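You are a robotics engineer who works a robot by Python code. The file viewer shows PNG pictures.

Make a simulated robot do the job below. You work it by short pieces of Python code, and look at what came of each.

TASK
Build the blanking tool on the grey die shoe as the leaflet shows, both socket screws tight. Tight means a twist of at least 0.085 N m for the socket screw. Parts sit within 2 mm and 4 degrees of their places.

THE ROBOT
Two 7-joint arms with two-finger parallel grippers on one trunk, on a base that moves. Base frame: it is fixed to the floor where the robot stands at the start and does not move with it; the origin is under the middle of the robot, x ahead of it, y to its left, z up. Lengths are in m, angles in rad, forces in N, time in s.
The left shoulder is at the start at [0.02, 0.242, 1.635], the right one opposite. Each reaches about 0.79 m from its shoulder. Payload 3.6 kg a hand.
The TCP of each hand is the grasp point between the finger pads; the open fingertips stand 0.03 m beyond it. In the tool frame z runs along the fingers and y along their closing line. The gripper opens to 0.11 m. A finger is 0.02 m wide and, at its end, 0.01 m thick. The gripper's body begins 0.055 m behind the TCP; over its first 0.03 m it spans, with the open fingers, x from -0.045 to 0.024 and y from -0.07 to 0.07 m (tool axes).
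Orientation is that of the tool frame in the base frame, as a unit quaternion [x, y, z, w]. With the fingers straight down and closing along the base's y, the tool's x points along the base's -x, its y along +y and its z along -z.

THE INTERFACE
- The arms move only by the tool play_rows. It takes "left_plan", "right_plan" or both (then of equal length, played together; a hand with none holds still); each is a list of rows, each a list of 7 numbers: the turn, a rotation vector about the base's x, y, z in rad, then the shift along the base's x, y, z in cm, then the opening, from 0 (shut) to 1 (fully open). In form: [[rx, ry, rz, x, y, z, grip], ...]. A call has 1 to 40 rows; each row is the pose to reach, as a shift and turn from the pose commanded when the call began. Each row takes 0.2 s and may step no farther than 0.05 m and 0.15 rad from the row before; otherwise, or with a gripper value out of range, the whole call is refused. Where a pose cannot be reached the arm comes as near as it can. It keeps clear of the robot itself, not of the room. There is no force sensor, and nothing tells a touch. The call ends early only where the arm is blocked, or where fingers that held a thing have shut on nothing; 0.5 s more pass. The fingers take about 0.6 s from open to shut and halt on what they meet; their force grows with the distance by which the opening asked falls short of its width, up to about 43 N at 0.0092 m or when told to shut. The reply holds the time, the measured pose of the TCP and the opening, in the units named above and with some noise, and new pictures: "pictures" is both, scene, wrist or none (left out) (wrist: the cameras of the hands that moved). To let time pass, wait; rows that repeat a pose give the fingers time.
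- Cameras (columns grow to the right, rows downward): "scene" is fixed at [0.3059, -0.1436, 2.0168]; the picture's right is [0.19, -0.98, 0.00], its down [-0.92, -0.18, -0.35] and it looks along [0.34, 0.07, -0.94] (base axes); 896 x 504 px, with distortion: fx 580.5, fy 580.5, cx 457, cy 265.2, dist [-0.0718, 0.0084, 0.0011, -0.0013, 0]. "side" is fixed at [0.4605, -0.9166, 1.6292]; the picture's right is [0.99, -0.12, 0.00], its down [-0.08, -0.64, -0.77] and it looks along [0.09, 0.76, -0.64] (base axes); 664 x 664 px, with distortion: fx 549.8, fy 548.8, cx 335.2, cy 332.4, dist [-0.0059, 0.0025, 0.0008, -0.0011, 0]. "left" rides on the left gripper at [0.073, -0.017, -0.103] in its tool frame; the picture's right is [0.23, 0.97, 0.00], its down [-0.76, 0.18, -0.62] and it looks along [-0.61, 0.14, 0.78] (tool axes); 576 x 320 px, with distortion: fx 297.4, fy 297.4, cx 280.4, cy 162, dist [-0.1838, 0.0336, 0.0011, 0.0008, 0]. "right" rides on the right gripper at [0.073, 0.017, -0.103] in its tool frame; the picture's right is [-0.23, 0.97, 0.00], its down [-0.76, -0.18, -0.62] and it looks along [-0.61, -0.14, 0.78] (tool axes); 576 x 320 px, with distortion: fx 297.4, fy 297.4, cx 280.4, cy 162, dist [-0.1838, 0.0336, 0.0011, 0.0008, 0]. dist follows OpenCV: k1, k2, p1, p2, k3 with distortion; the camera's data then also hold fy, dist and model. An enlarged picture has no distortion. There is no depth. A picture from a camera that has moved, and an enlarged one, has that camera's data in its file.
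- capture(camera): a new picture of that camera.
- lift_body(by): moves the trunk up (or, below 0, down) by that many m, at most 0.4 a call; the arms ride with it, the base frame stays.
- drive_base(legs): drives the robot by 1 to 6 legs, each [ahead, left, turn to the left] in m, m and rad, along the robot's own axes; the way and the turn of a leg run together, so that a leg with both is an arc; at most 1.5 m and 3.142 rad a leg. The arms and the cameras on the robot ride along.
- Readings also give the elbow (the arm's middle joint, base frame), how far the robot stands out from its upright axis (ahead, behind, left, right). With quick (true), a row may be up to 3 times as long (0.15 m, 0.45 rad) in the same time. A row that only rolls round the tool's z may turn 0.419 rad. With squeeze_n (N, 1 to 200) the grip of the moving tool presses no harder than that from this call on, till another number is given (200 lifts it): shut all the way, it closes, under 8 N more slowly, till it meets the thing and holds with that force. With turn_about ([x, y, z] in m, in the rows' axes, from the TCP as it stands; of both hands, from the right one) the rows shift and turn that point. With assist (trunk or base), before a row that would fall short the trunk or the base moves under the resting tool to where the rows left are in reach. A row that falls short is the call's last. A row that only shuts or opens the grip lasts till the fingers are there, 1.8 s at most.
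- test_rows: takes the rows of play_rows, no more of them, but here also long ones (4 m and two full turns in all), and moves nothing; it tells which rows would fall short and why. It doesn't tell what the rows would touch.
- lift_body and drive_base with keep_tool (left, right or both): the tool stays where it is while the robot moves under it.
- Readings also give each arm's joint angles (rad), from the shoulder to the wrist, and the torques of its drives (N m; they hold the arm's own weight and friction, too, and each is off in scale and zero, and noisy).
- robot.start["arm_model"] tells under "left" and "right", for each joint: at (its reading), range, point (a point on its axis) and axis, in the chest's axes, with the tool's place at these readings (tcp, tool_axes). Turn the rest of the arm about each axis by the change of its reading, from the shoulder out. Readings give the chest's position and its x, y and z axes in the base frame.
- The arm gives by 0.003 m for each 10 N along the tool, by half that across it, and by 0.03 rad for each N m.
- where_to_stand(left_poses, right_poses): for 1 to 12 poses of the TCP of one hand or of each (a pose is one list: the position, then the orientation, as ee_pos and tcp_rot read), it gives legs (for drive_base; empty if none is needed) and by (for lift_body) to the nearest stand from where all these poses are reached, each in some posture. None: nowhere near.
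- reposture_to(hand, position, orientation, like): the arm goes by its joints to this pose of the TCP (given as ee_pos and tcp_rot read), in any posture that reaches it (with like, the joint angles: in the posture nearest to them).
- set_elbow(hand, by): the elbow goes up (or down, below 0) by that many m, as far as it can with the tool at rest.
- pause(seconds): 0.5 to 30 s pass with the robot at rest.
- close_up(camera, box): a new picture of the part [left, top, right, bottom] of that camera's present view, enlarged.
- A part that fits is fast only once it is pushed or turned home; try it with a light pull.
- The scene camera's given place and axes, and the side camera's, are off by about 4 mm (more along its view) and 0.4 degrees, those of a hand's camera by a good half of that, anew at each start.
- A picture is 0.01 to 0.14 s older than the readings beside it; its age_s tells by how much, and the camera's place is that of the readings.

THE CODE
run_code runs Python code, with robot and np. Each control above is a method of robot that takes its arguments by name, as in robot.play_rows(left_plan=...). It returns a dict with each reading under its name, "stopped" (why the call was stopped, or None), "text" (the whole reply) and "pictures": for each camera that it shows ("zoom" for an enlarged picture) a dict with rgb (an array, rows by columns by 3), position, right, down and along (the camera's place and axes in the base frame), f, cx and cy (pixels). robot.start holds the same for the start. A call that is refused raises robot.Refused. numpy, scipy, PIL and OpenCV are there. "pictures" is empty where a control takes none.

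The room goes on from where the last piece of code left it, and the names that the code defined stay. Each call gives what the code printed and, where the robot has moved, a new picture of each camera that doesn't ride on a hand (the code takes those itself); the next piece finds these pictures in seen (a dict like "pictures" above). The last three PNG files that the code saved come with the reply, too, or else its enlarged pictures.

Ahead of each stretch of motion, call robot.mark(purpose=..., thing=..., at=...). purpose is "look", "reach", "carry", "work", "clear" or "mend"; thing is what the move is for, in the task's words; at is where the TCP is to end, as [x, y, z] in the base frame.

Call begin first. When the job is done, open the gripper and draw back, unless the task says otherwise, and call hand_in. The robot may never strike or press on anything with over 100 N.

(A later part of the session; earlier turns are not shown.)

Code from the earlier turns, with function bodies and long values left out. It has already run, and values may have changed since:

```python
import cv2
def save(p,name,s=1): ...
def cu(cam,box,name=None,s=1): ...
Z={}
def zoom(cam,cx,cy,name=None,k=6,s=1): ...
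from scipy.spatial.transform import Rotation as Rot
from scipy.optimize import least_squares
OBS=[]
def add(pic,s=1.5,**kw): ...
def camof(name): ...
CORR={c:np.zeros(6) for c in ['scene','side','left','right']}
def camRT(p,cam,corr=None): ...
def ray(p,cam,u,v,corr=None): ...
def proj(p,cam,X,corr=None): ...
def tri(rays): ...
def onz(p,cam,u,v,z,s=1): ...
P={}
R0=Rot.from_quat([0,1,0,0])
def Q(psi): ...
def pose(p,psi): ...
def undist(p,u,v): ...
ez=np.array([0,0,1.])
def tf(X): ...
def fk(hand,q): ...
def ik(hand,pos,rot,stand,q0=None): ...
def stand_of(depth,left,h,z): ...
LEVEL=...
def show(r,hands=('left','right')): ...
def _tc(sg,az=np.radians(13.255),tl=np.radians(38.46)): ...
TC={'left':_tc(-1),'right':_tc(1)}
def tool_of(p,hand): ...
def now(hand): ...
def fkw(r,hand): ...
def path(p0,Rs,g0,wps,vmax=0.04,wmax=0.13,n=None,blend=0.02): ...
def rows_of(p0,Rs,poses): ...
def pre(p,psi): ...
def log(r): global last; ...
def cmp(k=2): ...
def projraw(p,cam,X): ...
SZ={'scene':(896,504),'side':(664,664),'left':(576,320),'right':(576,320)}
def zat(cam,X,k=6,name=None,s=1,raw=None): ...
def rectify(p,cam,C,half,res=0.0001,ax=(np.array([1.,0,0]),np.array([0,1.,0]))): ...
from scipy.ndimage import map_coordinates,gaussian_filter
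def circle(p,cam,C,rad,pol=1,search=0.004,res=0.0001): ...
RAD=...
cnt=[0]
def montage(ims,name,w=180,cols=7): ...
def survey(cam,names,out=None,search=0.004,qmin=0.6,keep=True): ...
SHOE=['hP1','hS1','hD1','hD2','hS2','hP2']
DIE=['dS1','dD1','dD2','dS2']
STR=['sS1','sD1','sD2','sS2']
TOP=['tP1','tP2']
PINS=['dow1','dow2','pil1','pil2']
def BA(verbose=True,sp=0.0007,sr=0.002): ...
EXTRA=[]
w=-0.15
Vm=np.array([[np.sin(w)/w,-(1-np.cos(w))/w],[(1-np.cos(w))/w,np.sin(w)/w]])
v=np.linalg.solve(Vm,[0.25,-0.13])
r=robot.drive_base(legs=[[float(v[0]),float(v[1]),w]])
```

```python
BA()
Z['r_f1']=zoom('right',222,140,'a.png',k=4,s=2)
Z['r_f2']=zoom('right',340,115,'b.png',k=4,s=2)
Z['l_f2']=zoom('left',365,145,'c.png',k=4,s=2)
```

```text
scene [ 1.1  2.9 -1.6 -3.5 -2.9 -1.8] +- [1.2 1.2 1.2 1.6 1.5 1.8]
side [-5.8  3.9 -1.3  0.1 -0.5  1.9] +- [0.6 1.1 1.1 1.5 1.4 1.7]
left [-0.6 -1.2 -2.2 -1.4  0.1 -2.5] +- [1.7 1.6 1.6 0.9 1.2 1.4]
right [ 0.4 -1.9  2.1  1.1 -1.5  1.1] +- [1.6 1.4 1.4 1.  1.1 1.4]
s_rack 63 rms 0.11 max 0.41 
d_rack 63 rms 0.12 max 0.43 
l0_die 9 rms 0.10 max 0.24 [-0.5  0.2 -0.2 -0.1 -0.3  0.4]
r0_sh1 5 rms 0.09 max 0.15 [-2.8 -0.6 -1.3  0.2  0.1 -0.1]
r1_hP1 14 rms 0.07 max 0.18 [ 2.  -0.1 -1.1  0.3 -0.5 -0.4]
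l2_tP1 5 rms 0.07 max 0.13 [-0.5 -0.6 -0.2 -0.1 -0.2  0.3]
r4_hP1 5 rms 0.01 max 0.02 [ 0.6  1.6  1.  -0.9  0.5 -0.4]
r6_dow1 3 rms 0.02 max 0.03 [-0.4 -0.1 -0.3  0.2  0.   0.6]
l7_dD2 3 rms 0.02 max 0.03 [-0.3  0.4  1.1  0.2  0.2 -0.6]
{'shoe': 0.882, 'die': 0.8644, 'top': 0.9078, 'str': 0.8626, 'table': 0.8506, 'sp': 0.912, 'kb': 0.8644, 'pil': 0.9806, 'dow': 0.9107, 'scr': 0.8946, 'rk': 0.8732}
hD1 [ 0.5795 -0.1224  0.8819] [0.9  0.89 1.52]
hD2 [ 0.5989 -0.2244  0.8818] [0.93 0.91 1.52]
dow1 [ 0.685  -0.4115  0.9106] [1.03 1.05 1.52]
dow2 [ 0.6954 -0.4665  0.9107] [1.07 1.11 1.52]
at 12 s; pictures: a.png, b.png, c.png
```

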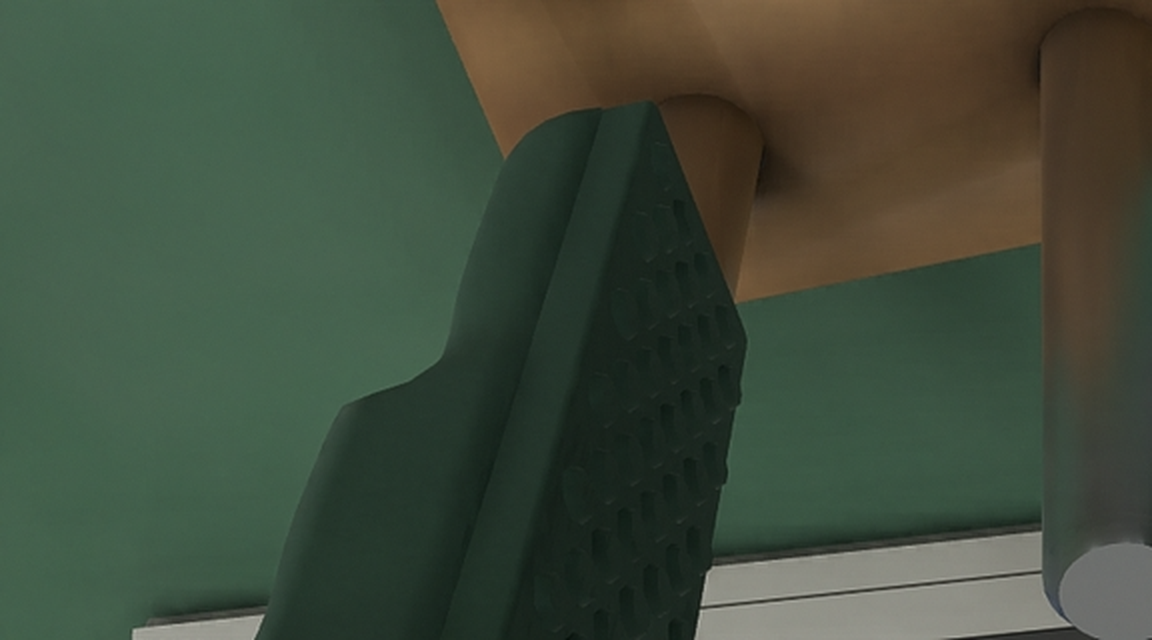

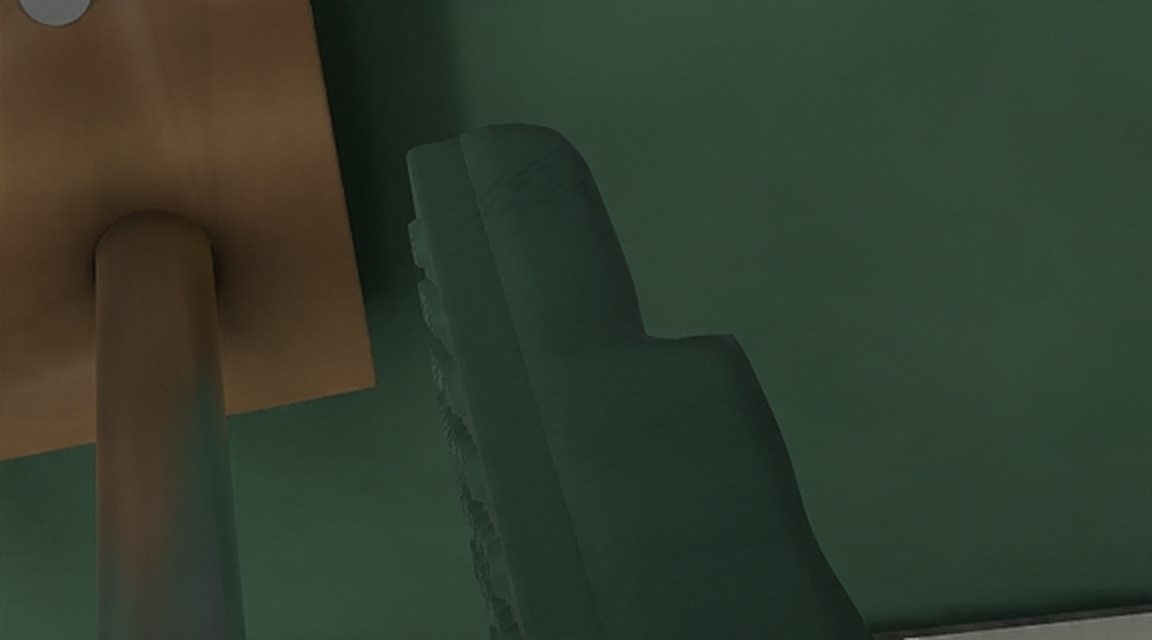

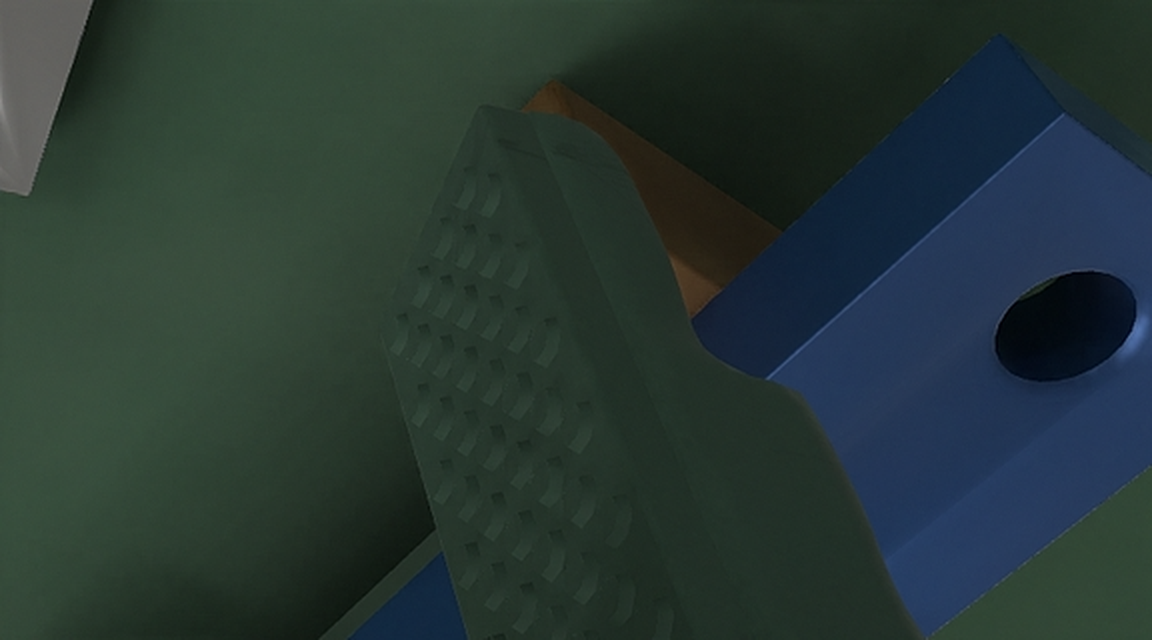

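```python
def toolcam(hand):
    R,t=TC[hand]; c=CORR[hand]; return R@Rot.from_rotvec(c[:3]).as_matrix(), t+R@c[3:]
def tray(p,hand,u,v,s=2):
    R,t=toolcam(hand); u=(u+.5)/s-.5; v=(v+.5)/s-.5; return t,R@np.array([(u-p['cx'])/p['f'],(v-p['cy'])/p['f'],1])
def tplane(p,hand,u,v,ax,val,s=2):
    t,d=tray(p,hand,u,v,s); return t+d*(val-t[ax])/d[ax]
for pn,h,uvs in [('r_f1','right',[(602,108),(654,101),(747,338)]),('r_f2','right',[(460,135),(408,150)]),('l_f2','left',[(530,113),(480,105),(380,332)])]:
    for uv in uvs: print(pn,uv,(tplane(Z[pn],h,*uv,2,0.03)*1000).round(2))
print('seam', tplane(Z['r_f1'],'right',441,638,0,0.01)*1000, tplane(Z['r_f2'],'right',603,630,0,0.01)*1000,tplane(Z['r_f2'],'right',734,335,0,0.008)*1000)
```

```text
r_f1 (602, 108) [ 10.01 -26.35  30.  ]
r_f1 (654, 101) [  9.71 -22.89  30.  ]
r_f1 (747, 338) [ -9.39 -22.82  30.  ]
r_f2 (460, 135) [10.04 26.39 30.  ]
r_f2 (408, 150) [ 9.8  23.07 30.  ]
l_f2 (530, 113) [ 9.1  40.36 30.  ]
l_f2 (480, 105) [ 8.89 36.77 30.  ]
l_f2 (380, 332) [-10.7   36.94  30.  ]
seam [ 10.     -26.0352 -21.4061] [ 10.      26.2787 -21.5616] [ 8.     37.4434  3.7523]
at 12 s; pictures: none, as the robot has not moved
```

```python
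Z['l_f1']=zoom('left',190,110,'a.png',k=4,s=2)
p=zat('right',P['scr1']+[0.0,-0.027,0],2.6,'b.png',2); Z['r6_scr']=p
```

```text
at 12 s; pictures: a.png, b.png
```

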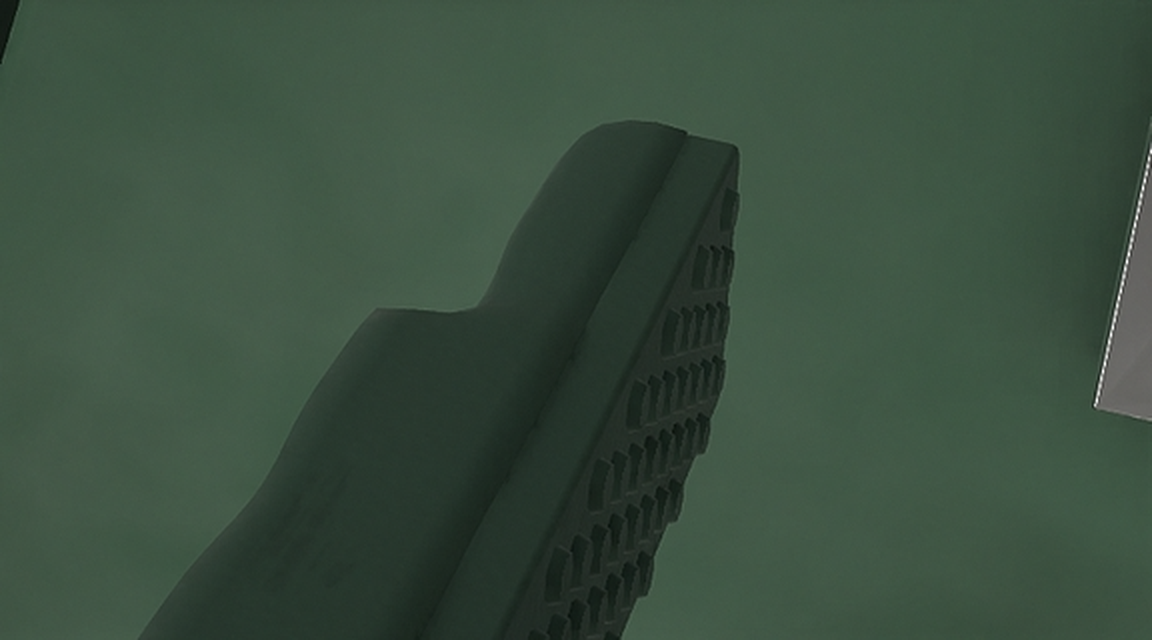

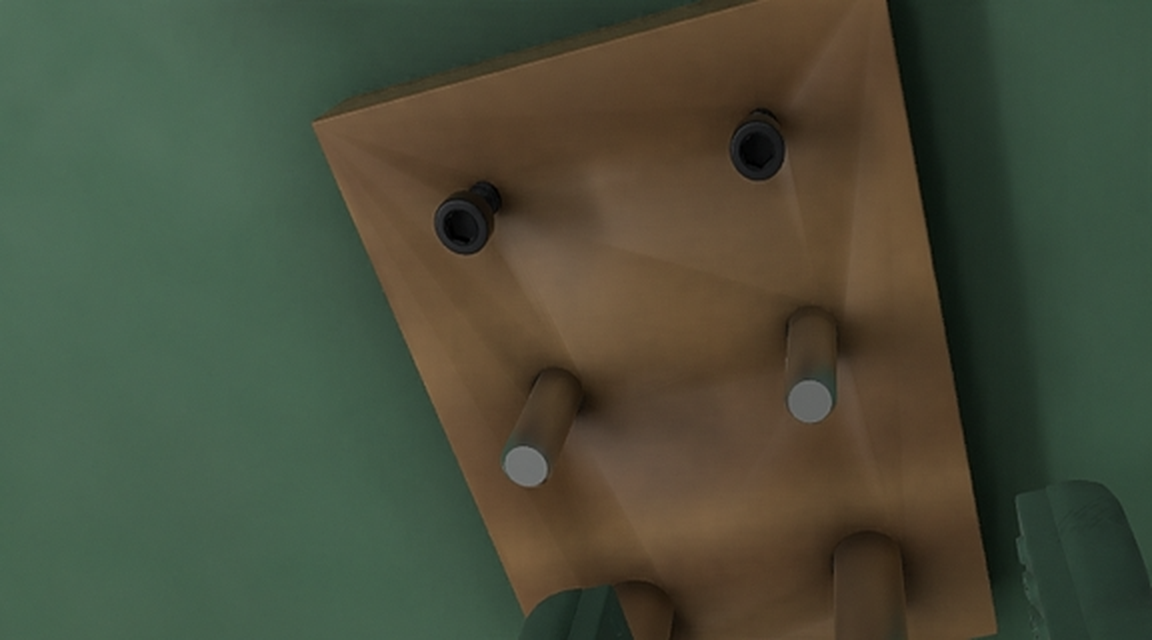

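```python
add('r6_scr',2,scr1=(757,152),scr2=(462,227),rk_nr=(313,123))
add('r_f2',2,rk_fl=(375,386))
P['rk_fl']=tri([ray(Z[o[0]],camof(o[0]),o[2],o[3]) for o in OBS if o[1]=='rk_fl'])[0]; LEVEL['rk'].append('rk_fl')
FING=[('right','r_f1',(602,108),'r_f2',(460,135),0.0442),('left','l_f1',(688,134),'l_f2',(530,113),0.0761)]
def fing(C,X,idx):
    res=[];M=[]
    for h,p1,uv1,p2,uv2,op in FING:
        R,t=TC[h]; c=C[h]; t=t+R@c[3:]; R=R@cv2.Rodrigues(c[:3])[0]; q=[]
        for pn,(u,v) in((p1,uv1),(p2,uv2)):
            p=Z[pn]; d=R@np.array([((u+.5)/2-.5-p['cx'])/p['f'],((v+.5)/2-.5-p['cy'])/p['f'],1]); q.append(t+d*(0.03-t[2])/d[2])
        res+=[(q[0][1]+q[1][1])/0.0002,(q[0][0]-q[1][0])/0.00015,((q[0][0]+q[1][0])/2-0.0098)/0.0002]; M.append((q[1][1]-q[0][1]-op)/2)
    res+=[(M[0]-M[1])/0.0002,(M[0]-0.004)/0.0005]
    return np.array(res)
EXTRA=[fing]; BA()
def pnp(hand,obs,verbose=True,sp=0.001,sr=0.002,so=0.00008):
    """obs: list of (picture, X world, u, v). Returns tool pose in my world model."""
    p0,Rt0=tool_of(obs[0][0],hand); Rt0=Rt0.as_matrix(); Rc,tc=toolcam(hand)
    X=np.array([o[1] for o in obs]); xy=np.array([[(o[2]-o[0]['cx'])/o[0]['f'],(o[3]-o[0]['cy'])/o[0]['f']] for o in obs])
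    def f(d):
        Rt=cv2.Rodrigues(d[:3])[0]@Rt0; q=(X-(p0+d[3:]+Rt@tc))@(Rt@Rc)
        return np.r_[((q[:,:2]-xy*q[:,2:])/so).ravel(),d[:3]/sr,d[3:]/sp]
    s=least_squares(f,np.zeros(6),x_scale=0.001); d=s.x; sd=np.sqrt(np.diag(np.linalg.inv(s.jac.T@s.jac)))
    p=p0+d[3:]; R=Rot.from_rotvec(d[:3])*Rot.from_matrix(Rt0)
    if verbose: print('pnp',hand,len(obs),'pos',p,'rot',(R*R0.inv()).as_rotvec(),'d',(d*1000).round(2),'sd',(sd*1000).round(2),'maxres %.2f'%(np.abs(s.fun[:-6]).max()*so*1000))
    return p,R
def curobs(hand):
    pos=robot.capture(camera=hand)['pictures'][hand]['position']
    return [(Z[o[0]],P[o[1]],o[2],o[3]) for o in OBS if camof(o[0])==hand and o[1] in P and np.allclose(Z[o[0]]['position'],pos,atol=1e-6)]
CMD={}
for h,g in(('left',0.075),('right',0.045)): CMD[h]=[*pnp(h,curobs(h)),g]
def plan(hand,wps,**kw): 
    c=CMD[hand]; return path(c[0],c[1],c[2],wps,**kw)
def play(left=None,right=None,test=False,quiet=False,**kw):
    D={h:list(p) for h,p in(('left',left),('right',right)) if p is not None}; n=max(len(p) for p in D.values())
    for p in D.values(): p+=[p[-1]]*(n-len(p))
    args={h+'_plan':rows_of(CMD[h][0],CMD[h][1],p) for h,p in D.items()}
    if test: print(robot.test_rows(**args)['text']); return
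    r=robot.play_rows(**args,**kw)
    for h,p in D.items(): CMD[h]=[np.array(p[-1][0]),p[-1][1],p[-1][2]]
    log(r)
    extra=[l for l in r['text'].split('\n') if not any(l.startswith(k) for k in('time','left_','right_','trunk travel','robot x','stands out','chest'))]
    if extra or r['stopped']: print('!!',r['stopped'],extra)
    r['extra']=extra
    if not quiet: show(r,D.keys()); print('chest',r['chest position'])
    return r
A=float(np.arctan2(*(lambda d:(-d[0],d[1]))(P['hP1']-P['hP2']))); print('A',A)
e1=np.array([np.cos(A),np.sin(A),0]); e2=np.array([-np.sin(A),np.cos(A),0])
g=P['dow1']+[0,0,0.015]
robot.mark(purpose='reach',thing='first dowel pin',at=g.tolist())
r=play(right=plan('right',[(g+[0,0,0.06],Q(A),0.035),(g,Q(A),0.028)],vmax=0.025))
save(robot.capture(camera='right')['pictures']['right'],'c.png',2)
Z['r8']=zoom('right',280,70,'a.png',k=2.3,s=2); print(g,now('right')[0])
```

```text
scene [ 1.   2.7 -0.6 -3.6 -3.9 -2.9] +- [1.2 1.1 0.9 1.3 1.3 1.4]
side [-5.7  4.6 -0.7 -0.1 -0.5  1.1] +- [0.6 0.9 1.  1.1 1.  1.2]
left [-0.8 -1.8 -1.   0.5 -0.2 -2.7] +- [1.6 1.5 1.1 0.3 0.4 1. ]
right [ 0.1 -1.8  2.7  1.1 -1.4  1.3] +- [1.4 1.2 1.1 0.2 0.4 1.1]
s_rack 64 rms 0.11 max 0.42 
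d_rack 63 rms 0.12 max 0.43 
l0_die 9 rms 0.10 max 0.24 [-1.  -0.5 -0.   0.7 -0.9  0.2]
r0_sh1 5 rms 0.09 max 0.16 [-2.7 -0.  -1.2  0.1  0.1 -0.1]
r1_hP1 14 rms 0.07 max 0.18 [ 2.  -0.  -1.5  0.3 -0.3 -0. ]
l2_tP1 5 rms 0.08 max 0.17 [-0.4 -0.3 -0.  -0.4 -0.1  0.4]
r4_hP1 5 rms 0.02 max 0.03 [ 0.8  1.6  0.8 -0.9  0.8 -0.5]
r6_dow1 7 rms 0.03 max 0.07 [-0.3 -0.7  0.1  0.2 -0.   0.6]
l7_dD2 3 rms 0.02 max 0.03 [-0.4  0.9  1.  -0.1  0.1 -0.7]
{'shoe': 0.8815, 'die': 0.8638, 'top': 0.9073, 'str': 0.862, 'table': 0.85, 'sp': 0.9115, 'kb': 0.8638, 'pil': 0.9801, 'dow': 0.9101, 'scr': 0.8941, 'rk': 0.8726}
hD1 [ 0.5802 -0.1218  0.8814] [0.61 0.39 1.08]
hD2 [ 0.5994 -0.224   0.8813] [0.63 0.39 1.08]
dow1 [ 0.6855 -0.4115  0.9101] [0.71 0.51 1.09]
dow2 [ 0.6959 -0.4665  0.9101] [0.74 0.56 1.09]
pnp left 3 pos [0.5038 0.2613 1.0268] rot [-0.0004 -0.0012 -1.0326] d [-0.49  0.63  1.07 -0.1   0.09 -0.77] sd [1.64 1.83 1.11 0.29 0.34 0.26] maxres 0.02
pnp right 7 pos [ 0.6697 -0.4071  1.0462] rot [ 0.002  -0.0027  0.1941] d [-0.29 -0.7   0.14  0.15 -0.    0.6 ] sd [0.76 0.99 0.55 0.16 0.12 0.12] maxres 0.07
A 0.18590703382562634
!! None ["right joints allow a turn about the tool's z of: [1.92, -4.014]"]
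t 13.9 stopped: None
right [0.6867, -0.4119, 0.9235] [-0.09, 0.996, 0.001, 0.0] open 0.0285 
   q [1.077, 0.66, -1.377, 1.517, 1.655, -1.672, 1.028] tau [18.7, 1.28, 8.0, 1.2, -0.18, 0.05, -0.03] elb [0.4536, -0.5719, 1.1766]
chest [0.2697, -0.1322, 1.3112]
[ 0.6855 -0.4115  0.9251] [ 0.6859 -0.4112  0.9245]
at 14 s; pictures: scene, side, c.png, a.png
```

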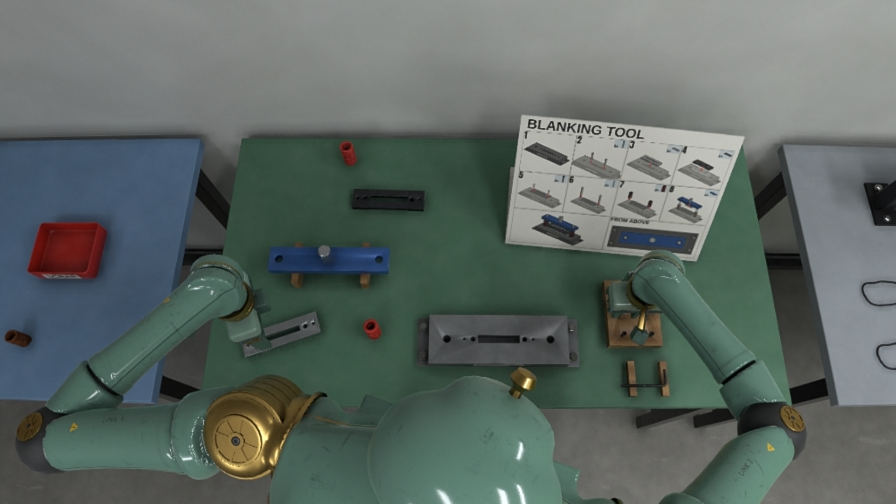

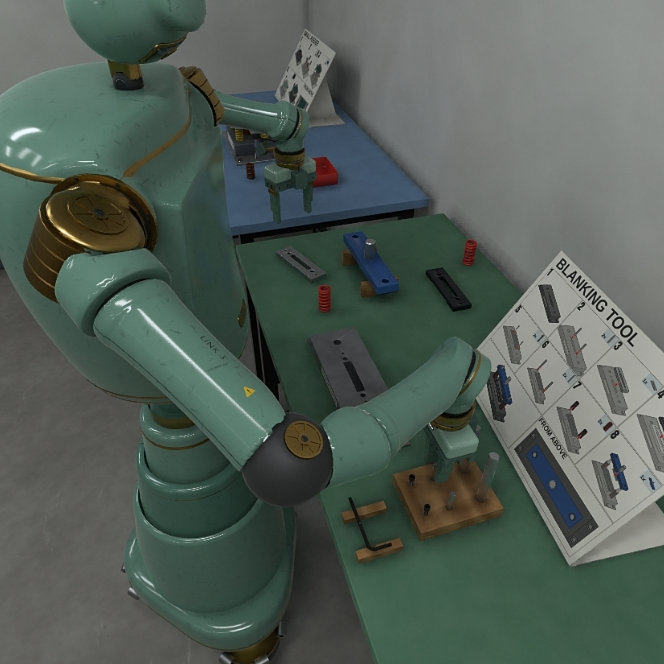

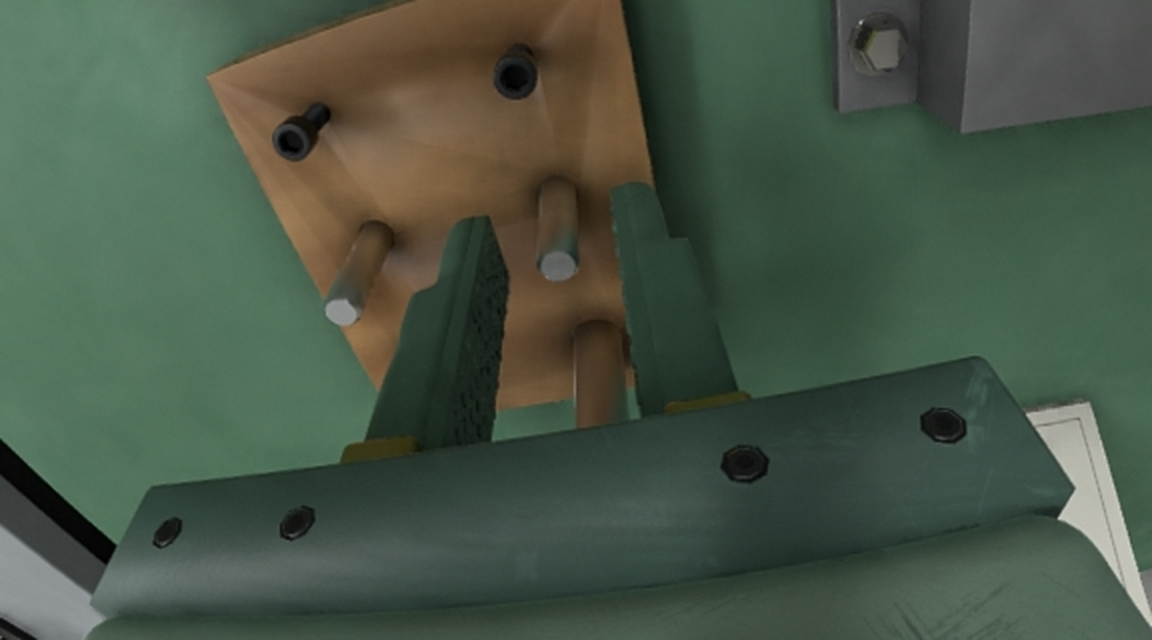

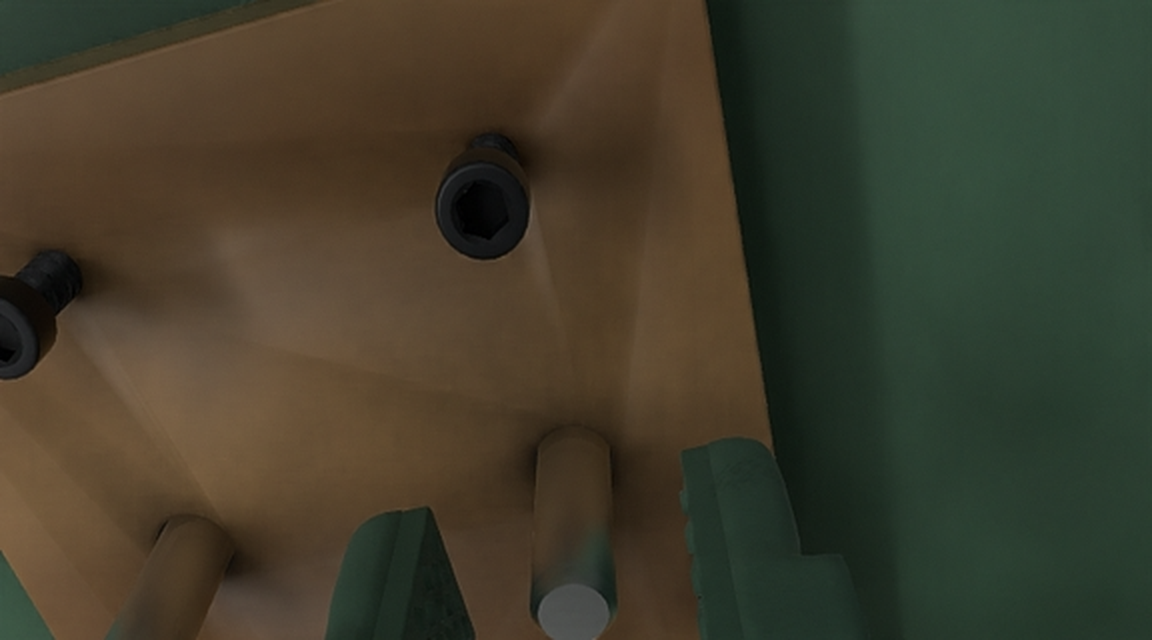

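```python
def corner(p,cam,C,a0,a1,search=0.0025,res=0.00005):
    im,n=rectify(p,cam,C,search+0.0065,res,(a0,a1)); g=gaussian_filter(np.sqrt(im.astype(float)+5),(2,2,0)); k=int(search/res); lo,hi=n+k+10,2*n-5; out=[];qs=[]
    for prof in (g[lo:hi].mean(0),g[:,lo:hi].mean(1)):
        d=np.linalg.norm(np.gradient(prof,axis=0),axis=1)[n-k:n+k+1]; j=d.argmax(); w=np.clip(d[max(j-6,0):j+7]-0.5*d[j],0,None)
        out.append((w*np.arange(max(j-6,0),max(j-6,0)+len(w))).sum()/w.sum()-k); qs.append(1-np.median(d)/d[j]*4)
    v=im.copy(); x,y=int(round(n+out[0])),int(round(n+out[1])); cv2.line(v,(x,y),(x,y-40),(255,255,0),1); cv2.line(v,(x,y),(x-40,y),(255,255,0),1)
    return np.asarray(C)+out[0]*res*a0+out[1]*res*a1,min(qs),v
def cdirs(nme):
    pre_,c=nme.split('_'); o=lambda s:P.get(pre_+'_'+s)
    if pre_ in('rk','sh'): f_,l_=e1,e2
    else:
        l_=o('nl')-o('nr'); l_[2]=0; l_/=np.linalg.norm(l_); f_=np.cross(l_,ez)
    return (f_ if c[0]=='n' else -f_),(l_ if c[1]=='r' else -l_)
RAD['sc']=(.0049,1)
def survey(cam,names,out='a.png',search=0.0025,qmin=0.6,keep=True,verbose=True):
    raw=robot.capture(camera=cam)['pictures'][cam]; ims=[]; cnt[0]+=1; res={}; txt=[]
    for nme in names:
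        isc='_' in nme; rad,pol=(0.005,0) if isc else RAD[nme[:2]]; dist=np.linalg.norm(P[nme]-raw['position'])
        if cam in TC:
            pt,Rt=tool_of(raw,cam); q=Rt.inv().apply(P[nme]-pt)-TC[cam][1]
            if q[2]<=0 or (q[0]/q[2]<-1.02 and abs(TC[cam][1][1]+q[1]/q[2]*0.048)<0.06): continue
        k=max(1.2,min(6,SZ[cam][1]/(2*(rad+search+.003)/dist*raw['f'])))
        p=zat(cam,P[nme],k,raw=raw)
        if p is None: continue
        if isc: X,q,v=corner(p,cam,P[nme],*cdirs(nme),search); r_=0
        else: X,r_,q,v=circle(p,cam,P[nme],rad,pol,search)
        ims.append(('%s %.2f'%(nme,q),v))
        if q<qmin: continue
        txt.append('%s %s r%.2f'%(nme,((X-P[nme])*1000).round(2)[:2],r_*1000)); pp={k_:v_ for k_,v_ in p.items() if k_!='rgb'}
        res[nme]=(pp,P[nme].copy(),*proj(p,cam,X))
    if verbose: print(cam,'; '.join(txt))
    if out: montage(ims,out)
    return res
def keep(cam,res,skip=()):
    cnt[0]+=1
    for nme,(pp,X,u,v) in res.items():
        if nme in skip: continue
        pn={'scene':'s','side':'d','left':'l','right':'r'}[cam]+'%d_%s'%(cnt[0],nme); Z[pn]=pp; OBS.append((pn,nme,u,v))
RACK=['dow1','dow2','scr1','scr2','rk_nr','rk_nl','sh_fr']
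res=survey('right',RACK); pt,Rt=pnp('right',list(res.values())); print('dowel in tool',Rt.inv().apply(P['dow1']-pt)*1000, Rt.inv().apply(-ez))
```

```text
right dow1 [-0.11  0.68] r4.00; dow2 [-0.19  0.72] r4.00; scr1 [-0.24  0.8 ] r4.91; rk_nr [-0.28  0.49] r0.00; sh_fr [0.28 0.52] r0.00
pnp right 5 pos [ 0.6859 -0.4119  0.9245] rot [ 0.0058 -0.0002  0.1864] d [ 2.34 -0.17  3.17  0.08 -0.72  0.02] sd [0.8  1.65 0.51 0.08 0.06 0.09] maxres 0.15
dowel in tool [ 0.3351  0.3672 14.3875] [ 0.0007 -0.0057  1.    ]
at 14 s; pictures: a.png
```

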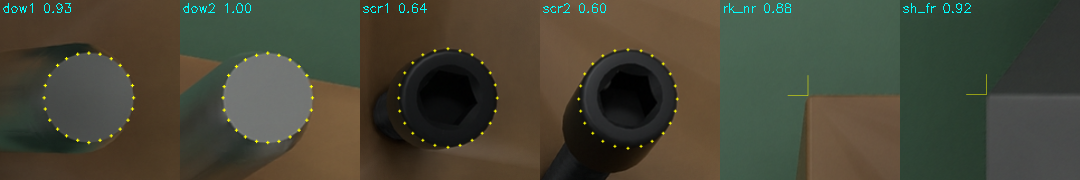

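```python
keep('right',res,skip=('scr1',))
CMD['right'][:2]=pt,Rt
r=play(right=[(g,Q(A),0.016),(g,Q(A),0.0),(g,Q(A),0.0)])
res=survey('right',['dow1','dow2','rk_nr','sh_fr']); pt,Rt=pnp('right',[v for k,v in res.items() if k!='dow1']); print('dowel in tool',Rt.inv().apply(P['dow1']-pt)*1000, Rt.inv().apply(-ez))
Z['r9']=zoom('right',280,112,'b.png',k=4,s=2)
```

```text
!! None ["right joints allow a turn about the tool's z of: [1.92, -4.014]"]
t 14.8 stopped: None
right [0.6849, -0.4097, 0.9257] [-0.091, 0.996, -0.002, -0.001] open 0.0081 
   q [1.08, 0.66, -1.381, 1.525, 1.651, -1.679, 1.042] tau [18.78, 1.17, 7.95, 0.97, -0.09, -0.01, -0.01] elb [0.4556, -0.5783, 1.1776]
chest [0.2697, -0.1321, 1.3112]
right dow1 [ 1.14 -0.12] r4.01; dow2 [ 1.29 -0.46] r4.01; rk_nr [ 1.22 -0.93] r0.00; sh_fr [ 1.2  -0.91] r0.00
pnp right 3 pos [ 0.6854 -0.4112  0.9253] rot [-0.0036 -0.0038  0.1861] d [ 3.63 -1.77  0.83 -1.32  0.46  0.07] sd [1.23 1.85 0.65 0.1  0.12 0.09] maxres 0.11
dowel in tool [-0.0761 -0.2512 15.1972] [0.0035 0.004  1.    ]
at 15 s; pictures: scene, side, a.png, b.png
```

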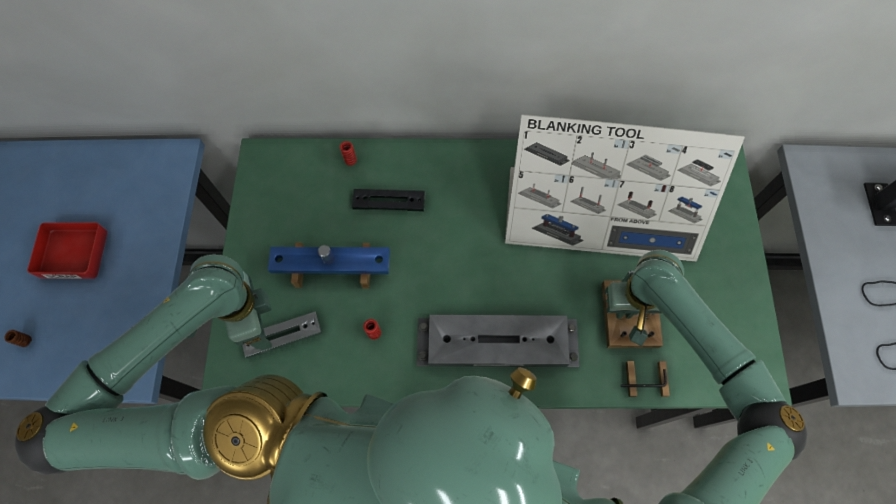

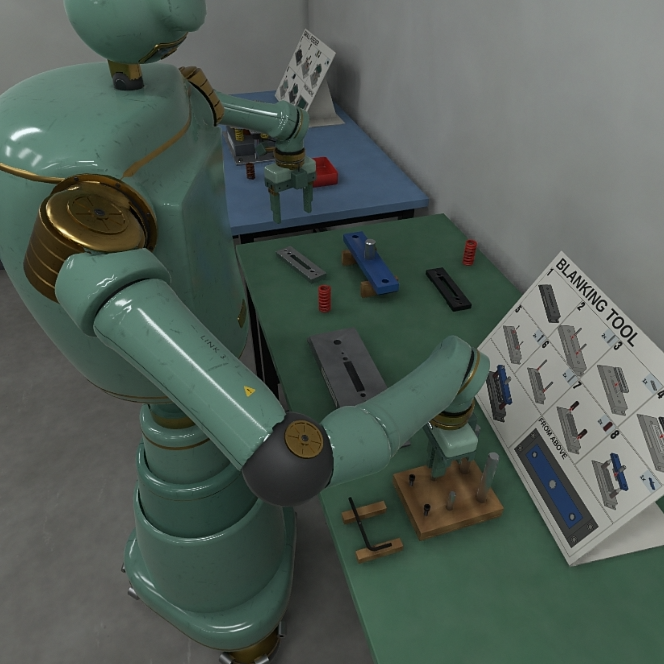

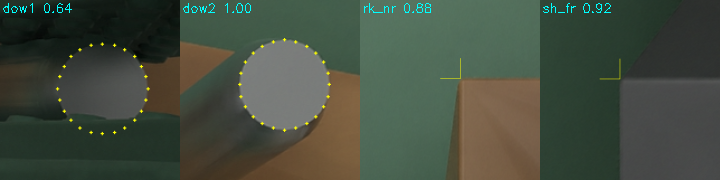

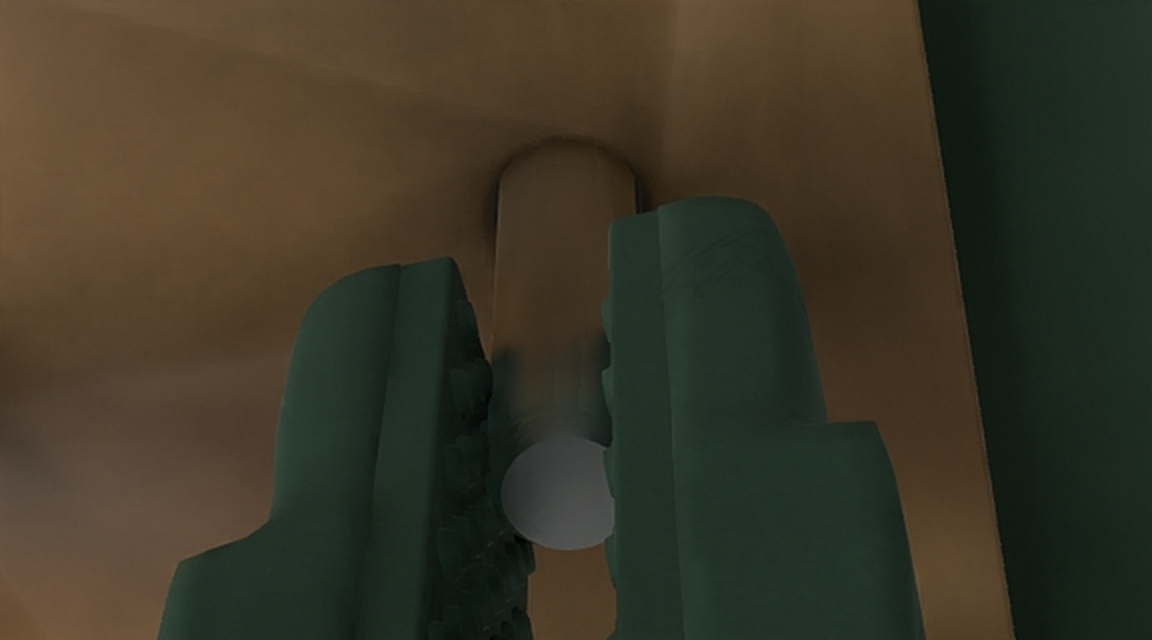

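```python
def lift_rows(hand,dz):
    p,R,g_=CMD[hand]; return [(p+[0,0,d],R,g_) for d in dz]
def carry(hand,dz,wps,**kw):
    a=lift_rows(hand,dz); return a+path(a[-1][0],a[-1][1],a[-1][2],wps,**kw)
h=P['hD1']+[0,0,0.080]
robot.mark(purpose='carry',thing='first dowel pin',at=(P['hD1']+[0,0,0.043]).tolist())
pl_=carry('right',[0.004,0.013,0.026],[(g+[0,0,0.06],Q(A),0),(h+[0,0,0.024],Q(A),0),(h,Q(A),0)],vmax=0.035)
play(right=pl_,test=True)
r=play(right=pl_)
save(robot.capture(camera='right')['pictures']['right'],'c.png',2)
res=survey('right',SHOE+['sh_fl','sh_nl','sh_fr','sh_nr']); pt,Rt=pnp('right',list(res.values())); print(h)
Z['r10']=zoom('right',280,100,'b.png',k=3.2,s=2)
```

```text
every row is in reach
!! None ["right joints allow a turn about the tool's z of: [1.047, -4.887]"]
t 18.4 stopped: None
right [0.5801, -0.1211, 0.9592] [-0.091, 0.996, -0.002, -0.002] open 0.0081 
   q [1.173, 0.061, -1.627, 1.686, 1.71, -1.881, 1.918] tau [16.15, -2.4, 8.19, 1.41, -0.15, 0.08, -0.05] elb [0.5339, -0.4057, 1.1721]
chest [0.2696, -0.132, 1.3116]
right hP1 [0.68 1.39] r8.01; hS1 [0.55 1.66] r2.62; hD2 [0.32 2.54] r5.02; hS2 [0.32 2.65] r2.60; sh_fl [0.84 1.04] r0.00; sh_nr [0.54 2.63] r0.00
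pnp right 6 pos [ 0.579  -0.1215  0.9614] rot [-0.0039 -0.0022  0.1852] d [ 1.68 -0.28  2.2  -1.21 -1.91  1.26] sd [0.77 1.77 0.41 0.14 0.1  0.1 ] maxres 0.26
[ 0.5802 -0.1218  0.9614]
at 18 s; pictures: scene, side, c.png, a.png, b.png
```

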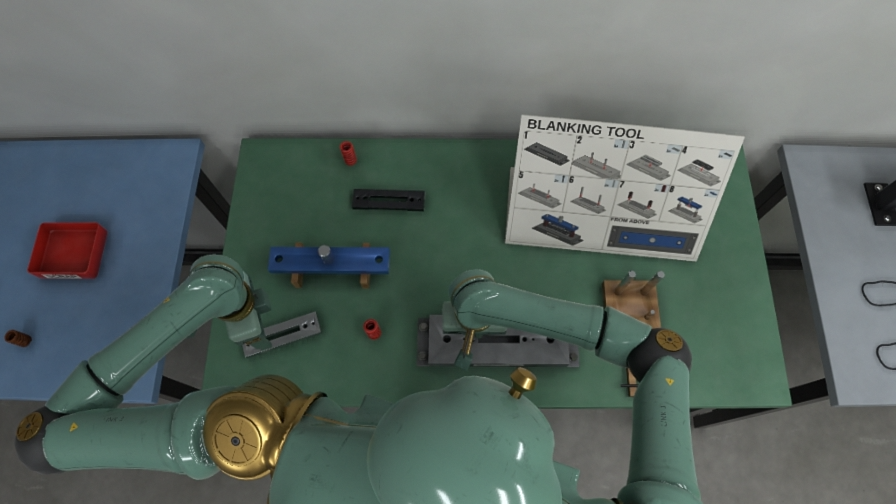

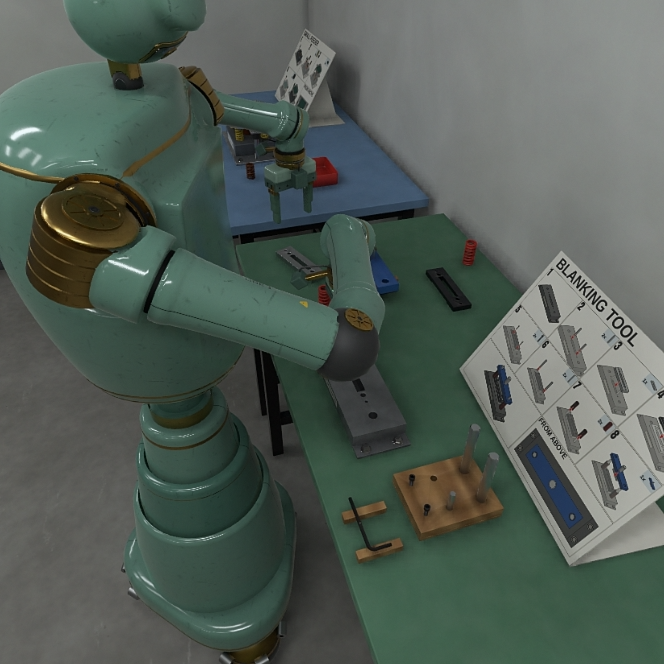

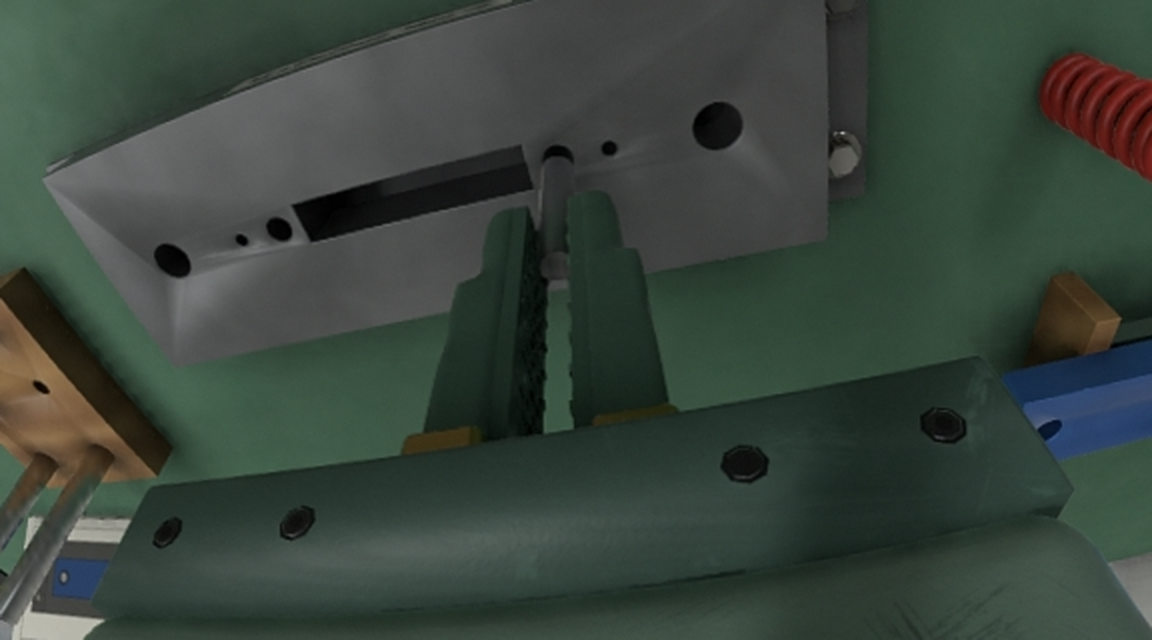

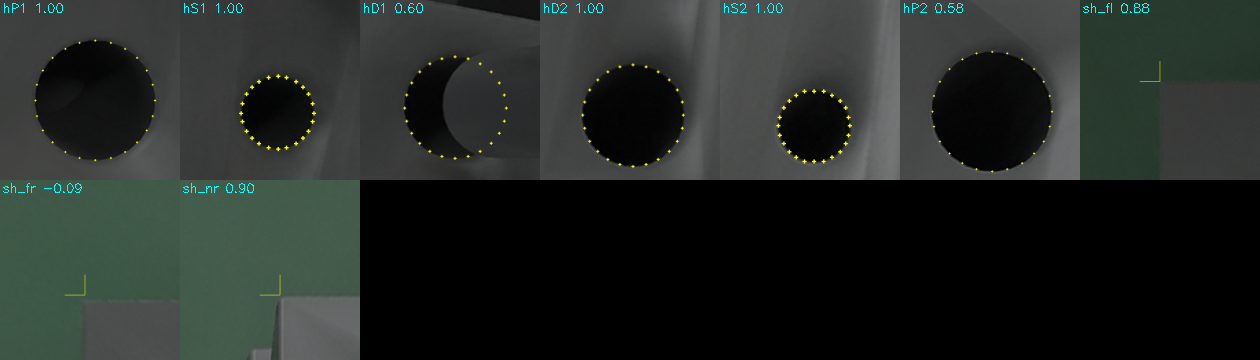

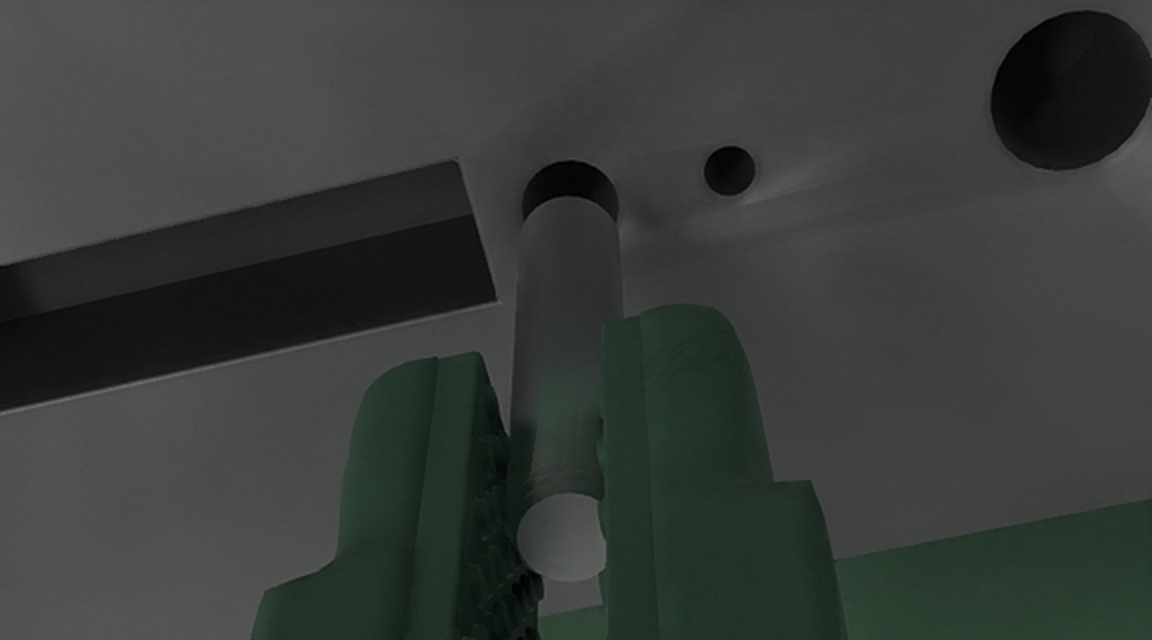

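```python
def fixp(p,hand,pose_):
    if pose_ is None or p is None: return p
    pt,Rt=pose_; R=Rt.as_matrix()@TC[hand][0]; q=dict(p); q.update(position=pt+Rt.apply(TC[hand][1]),right=R[:,0],down=R[:,1],along=R[:,2]); return q
def survey(cam,names,out='a.png',search=0.0025,qmin=0.6,pose_=None,verbose=True):
    raw=fixp(robot.capture(camera=cam)['pictures'][cam],cam,pose_); ims=[]; res={}; txt=[]
    for nme in names:
        isc='_' in nme; rad,pol=(0.005,0) if isc else RAD[nme[:2]]; dist=np.linalg.norm(P[nme]-raw['position'])
        if cam in TC:
            pt,Rt=tool_of(raw,cam); q=Rt.inv().apply(P[nme]-pt)-TC[cam][1]
            if q[2]<=0 or (q[0]/q[2]<-1.02 and abs(TC[cam][1][1]+q[1]/q[2]*0.048)<0.06): continue
        k=max(1.2,min(6,SZ[cam][1]/(2*(rad+search+.003)/dist*raw['f'])))
        p0=zat(cam,P[nme],k,raw=raw)
        if p0 is None: continue
        p=fixp(p0,cam,pose_)
        if isc: X,q,v=corner(p,cam,P[nme],*cdirs(nme),search); r_=0
        else: X,r_,q,v=circle(p,cam,P[nme],rad,pol,search)
        ims.append(('%s %.2f'%(nme,q),v))
        if q<qmin: continue
        txt.append('%s %s r%.2f'%(nme,((X-P[nme])*1000).round(2)[:2],r_*1000)); pp={k_:v_ for k_,v_ in p0.items() if k_!='rgb'}
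        res[nme]=(pp,P[nme].copy(),*proj(p,cam,X))
    if verbose: print(cam,'; '.join(txt))
    if out: montage(ims,out)
    return res
def locate(hand,names,out='a.png',skip=(),qmin=0.6):
    # first pass from the commanded pose, second from the first result
    pc,Rc=now(hand); guess=((CMD[hand][0]+pc)/2 if np.linalg.norm(CMD[hand][0]-pc)<0.004 else pc,Rc)
    res=survey(hand,[n for n in names if '_' not in n] or names,None,0.0035,qmin,guess,False)
    ps_=pnp(hand,list(res.values()),False)
    res=survey(hand,names,out,0.0012,qmin,ps_)
    return pnp(hand,[v for k,v in res.items() if k not in skip]),res
(pt,Rt),res=locate('right',SHOE+['sh_fl','sh_nl','sh_fr','sh_nr'],qmin=0.55)
keep('right',res); BA(sp=0.001)
pt,Rt=pnp('right',curobs('right'))
IDT=(np.zeros(3),Rot.identity())
def tcircle(hand,C,rad,pol,search=0.002,k=6):
    raw=fixp(robot.capture(camera=hand)['pictures'][hand],hand,IDT); p=fixp(zat(hand,C,k,raw=raw),hand,IDT)
    X,r_,q,v=circle(p,hand,np.array(C),rad,pol,search); print('tool circle',None if X is None else (X*1000).round(2),'r %.2f q %.2f'%(r_*1000,q)); return X,v
X1,v1=tcircle('right',[0,0,0.0152],0.004,-1); X2,v2=tcircle('right',[0,0,0.070],0.005,-1)
montage([('top',v1),('tip',v2)],'b.png',300)
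```

```text
right hP1 [ 0.02 -0.02] r8.06; hS1 [-0.01  0.02] r2.64; hD1 [-0.04  0.06] r5.08; hD2 [-0.02  0.05] r5.06; hS2 [ 0.04 -0.01] r2.62; hP2 [-0.02 -0.01] r8.04; sh_fl [ 0.41 -0.03] r0.00; sh_fr [ 0.05 -0.03] r0.00
pnp right 8 pos [ 0.5792 -0.1212  0.9614] rot [-0.0066  0.0003  0.1839] d [-1.18  2.01  0.88 -1.02 -1.62  1.31] sd [0.7  1.37 0.37 0.12 0.09 0.09] maxres 0.21
scene [ 0.9  2.9 -0.7 -4.1 -4.2 -2.7] +- [1.2 1.1 0.9 1.4 1.3 1.5]
side [-5.8  4.5 -0.8  0.2 -0.6  1.3] +- [0.6 0.9 1.  1.1 1.1 1.3]
left [-0.5 -1.  -1.   0.4 -0.2 -2.6] +- [1.6 1.5 1.1 0.3 0.4 1. ]
right [ 0.2 -1.3  2.3  1.1 -1.4  1.4] +- [1.4 1.1 1.  0.2 0.4 1.2]
s_rack 64 rms 0.11 max 0.42 
d_rack 63 rms 0.13 max 0.43 
l0_die 9 rms 0.10 max 0.25 [-0.9 -0.4  0.2  0.9 -0.9  0.3]
r0_sh1 5 rms 0.10 max 0.20 [-2.6  0.  -2.3 -0.1  0.4 -0.4]
r1_hP1 14 rms 0.07 max 0.19 [ 2.  -0.1 -1.9  0.4 -0.1 -0.2]
l2_tP1 5 rms 0.06 max 0.13 [-0.2 -0.2 -0.  -0.6 -0.1  0.5]
r4_hP1 5 rms 0.03 max 0.04 [ 0.8  1.1  0.4 -0.8  1.1 -0.8]
r6_dow1 7 rms 0.04 max 0.07 [-0.6 -0.5  0.   0.4  0.3  0.6]
l7_dD2 3 rms 0.02 max 0.02 [-0.3  0.7  1.1  0.   0.4 -1.1]
r9_dow1 4 rms 0.02 max 0.03 [ 1.  -0.8  2.   0.3 -0.4 -0.2]
r12_hP1 8 rms 0.03 max 0.08 [-0.9  1.2  0.6 -0.9 -1.3  1.1]
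{'shoe': 0.8811, 'die': 0.8634, 'top': 0.9069, 'str': 0.8616, 'table': 0.8497, 'sp': 0.9112, 'kb': 0.8635, 'pil': 0.9798, 'dow': 0.9097, 'scr': 0.8938, 'rk': 0.8723}
hD1 [ 0.5804 -0.1215  0.881 ] [0.66 0.4  1.17]
hD2 [ 0.5997 -0.2237  0.8809] [0.67 0.41 1.17]
dow1 [ 0.6859 -0.4112  0.9097] [0.75 0.52 1.17]
dow2 [ 0.6963 -0.4663  0.9097] [0.78 0.57 1.17]
pnp right 8 pos [ 0.5794 -0.1209  0.9611] rot [-0.0064 -0.0005  0.1836] d [-0.94  1.16  0.57 -0.88 -1.31  1.05] sd [0.7  1.37 0.37 0.12 0.09 0.09] maxres 0.08
tool circle [-0.05  0.1  15.2 ] r 4.00 q 0.68
tool circle [-0.42 -0.19 70.  ] r 5.00 q 0.39
at 18 s; pictures: a.png, b.png
```

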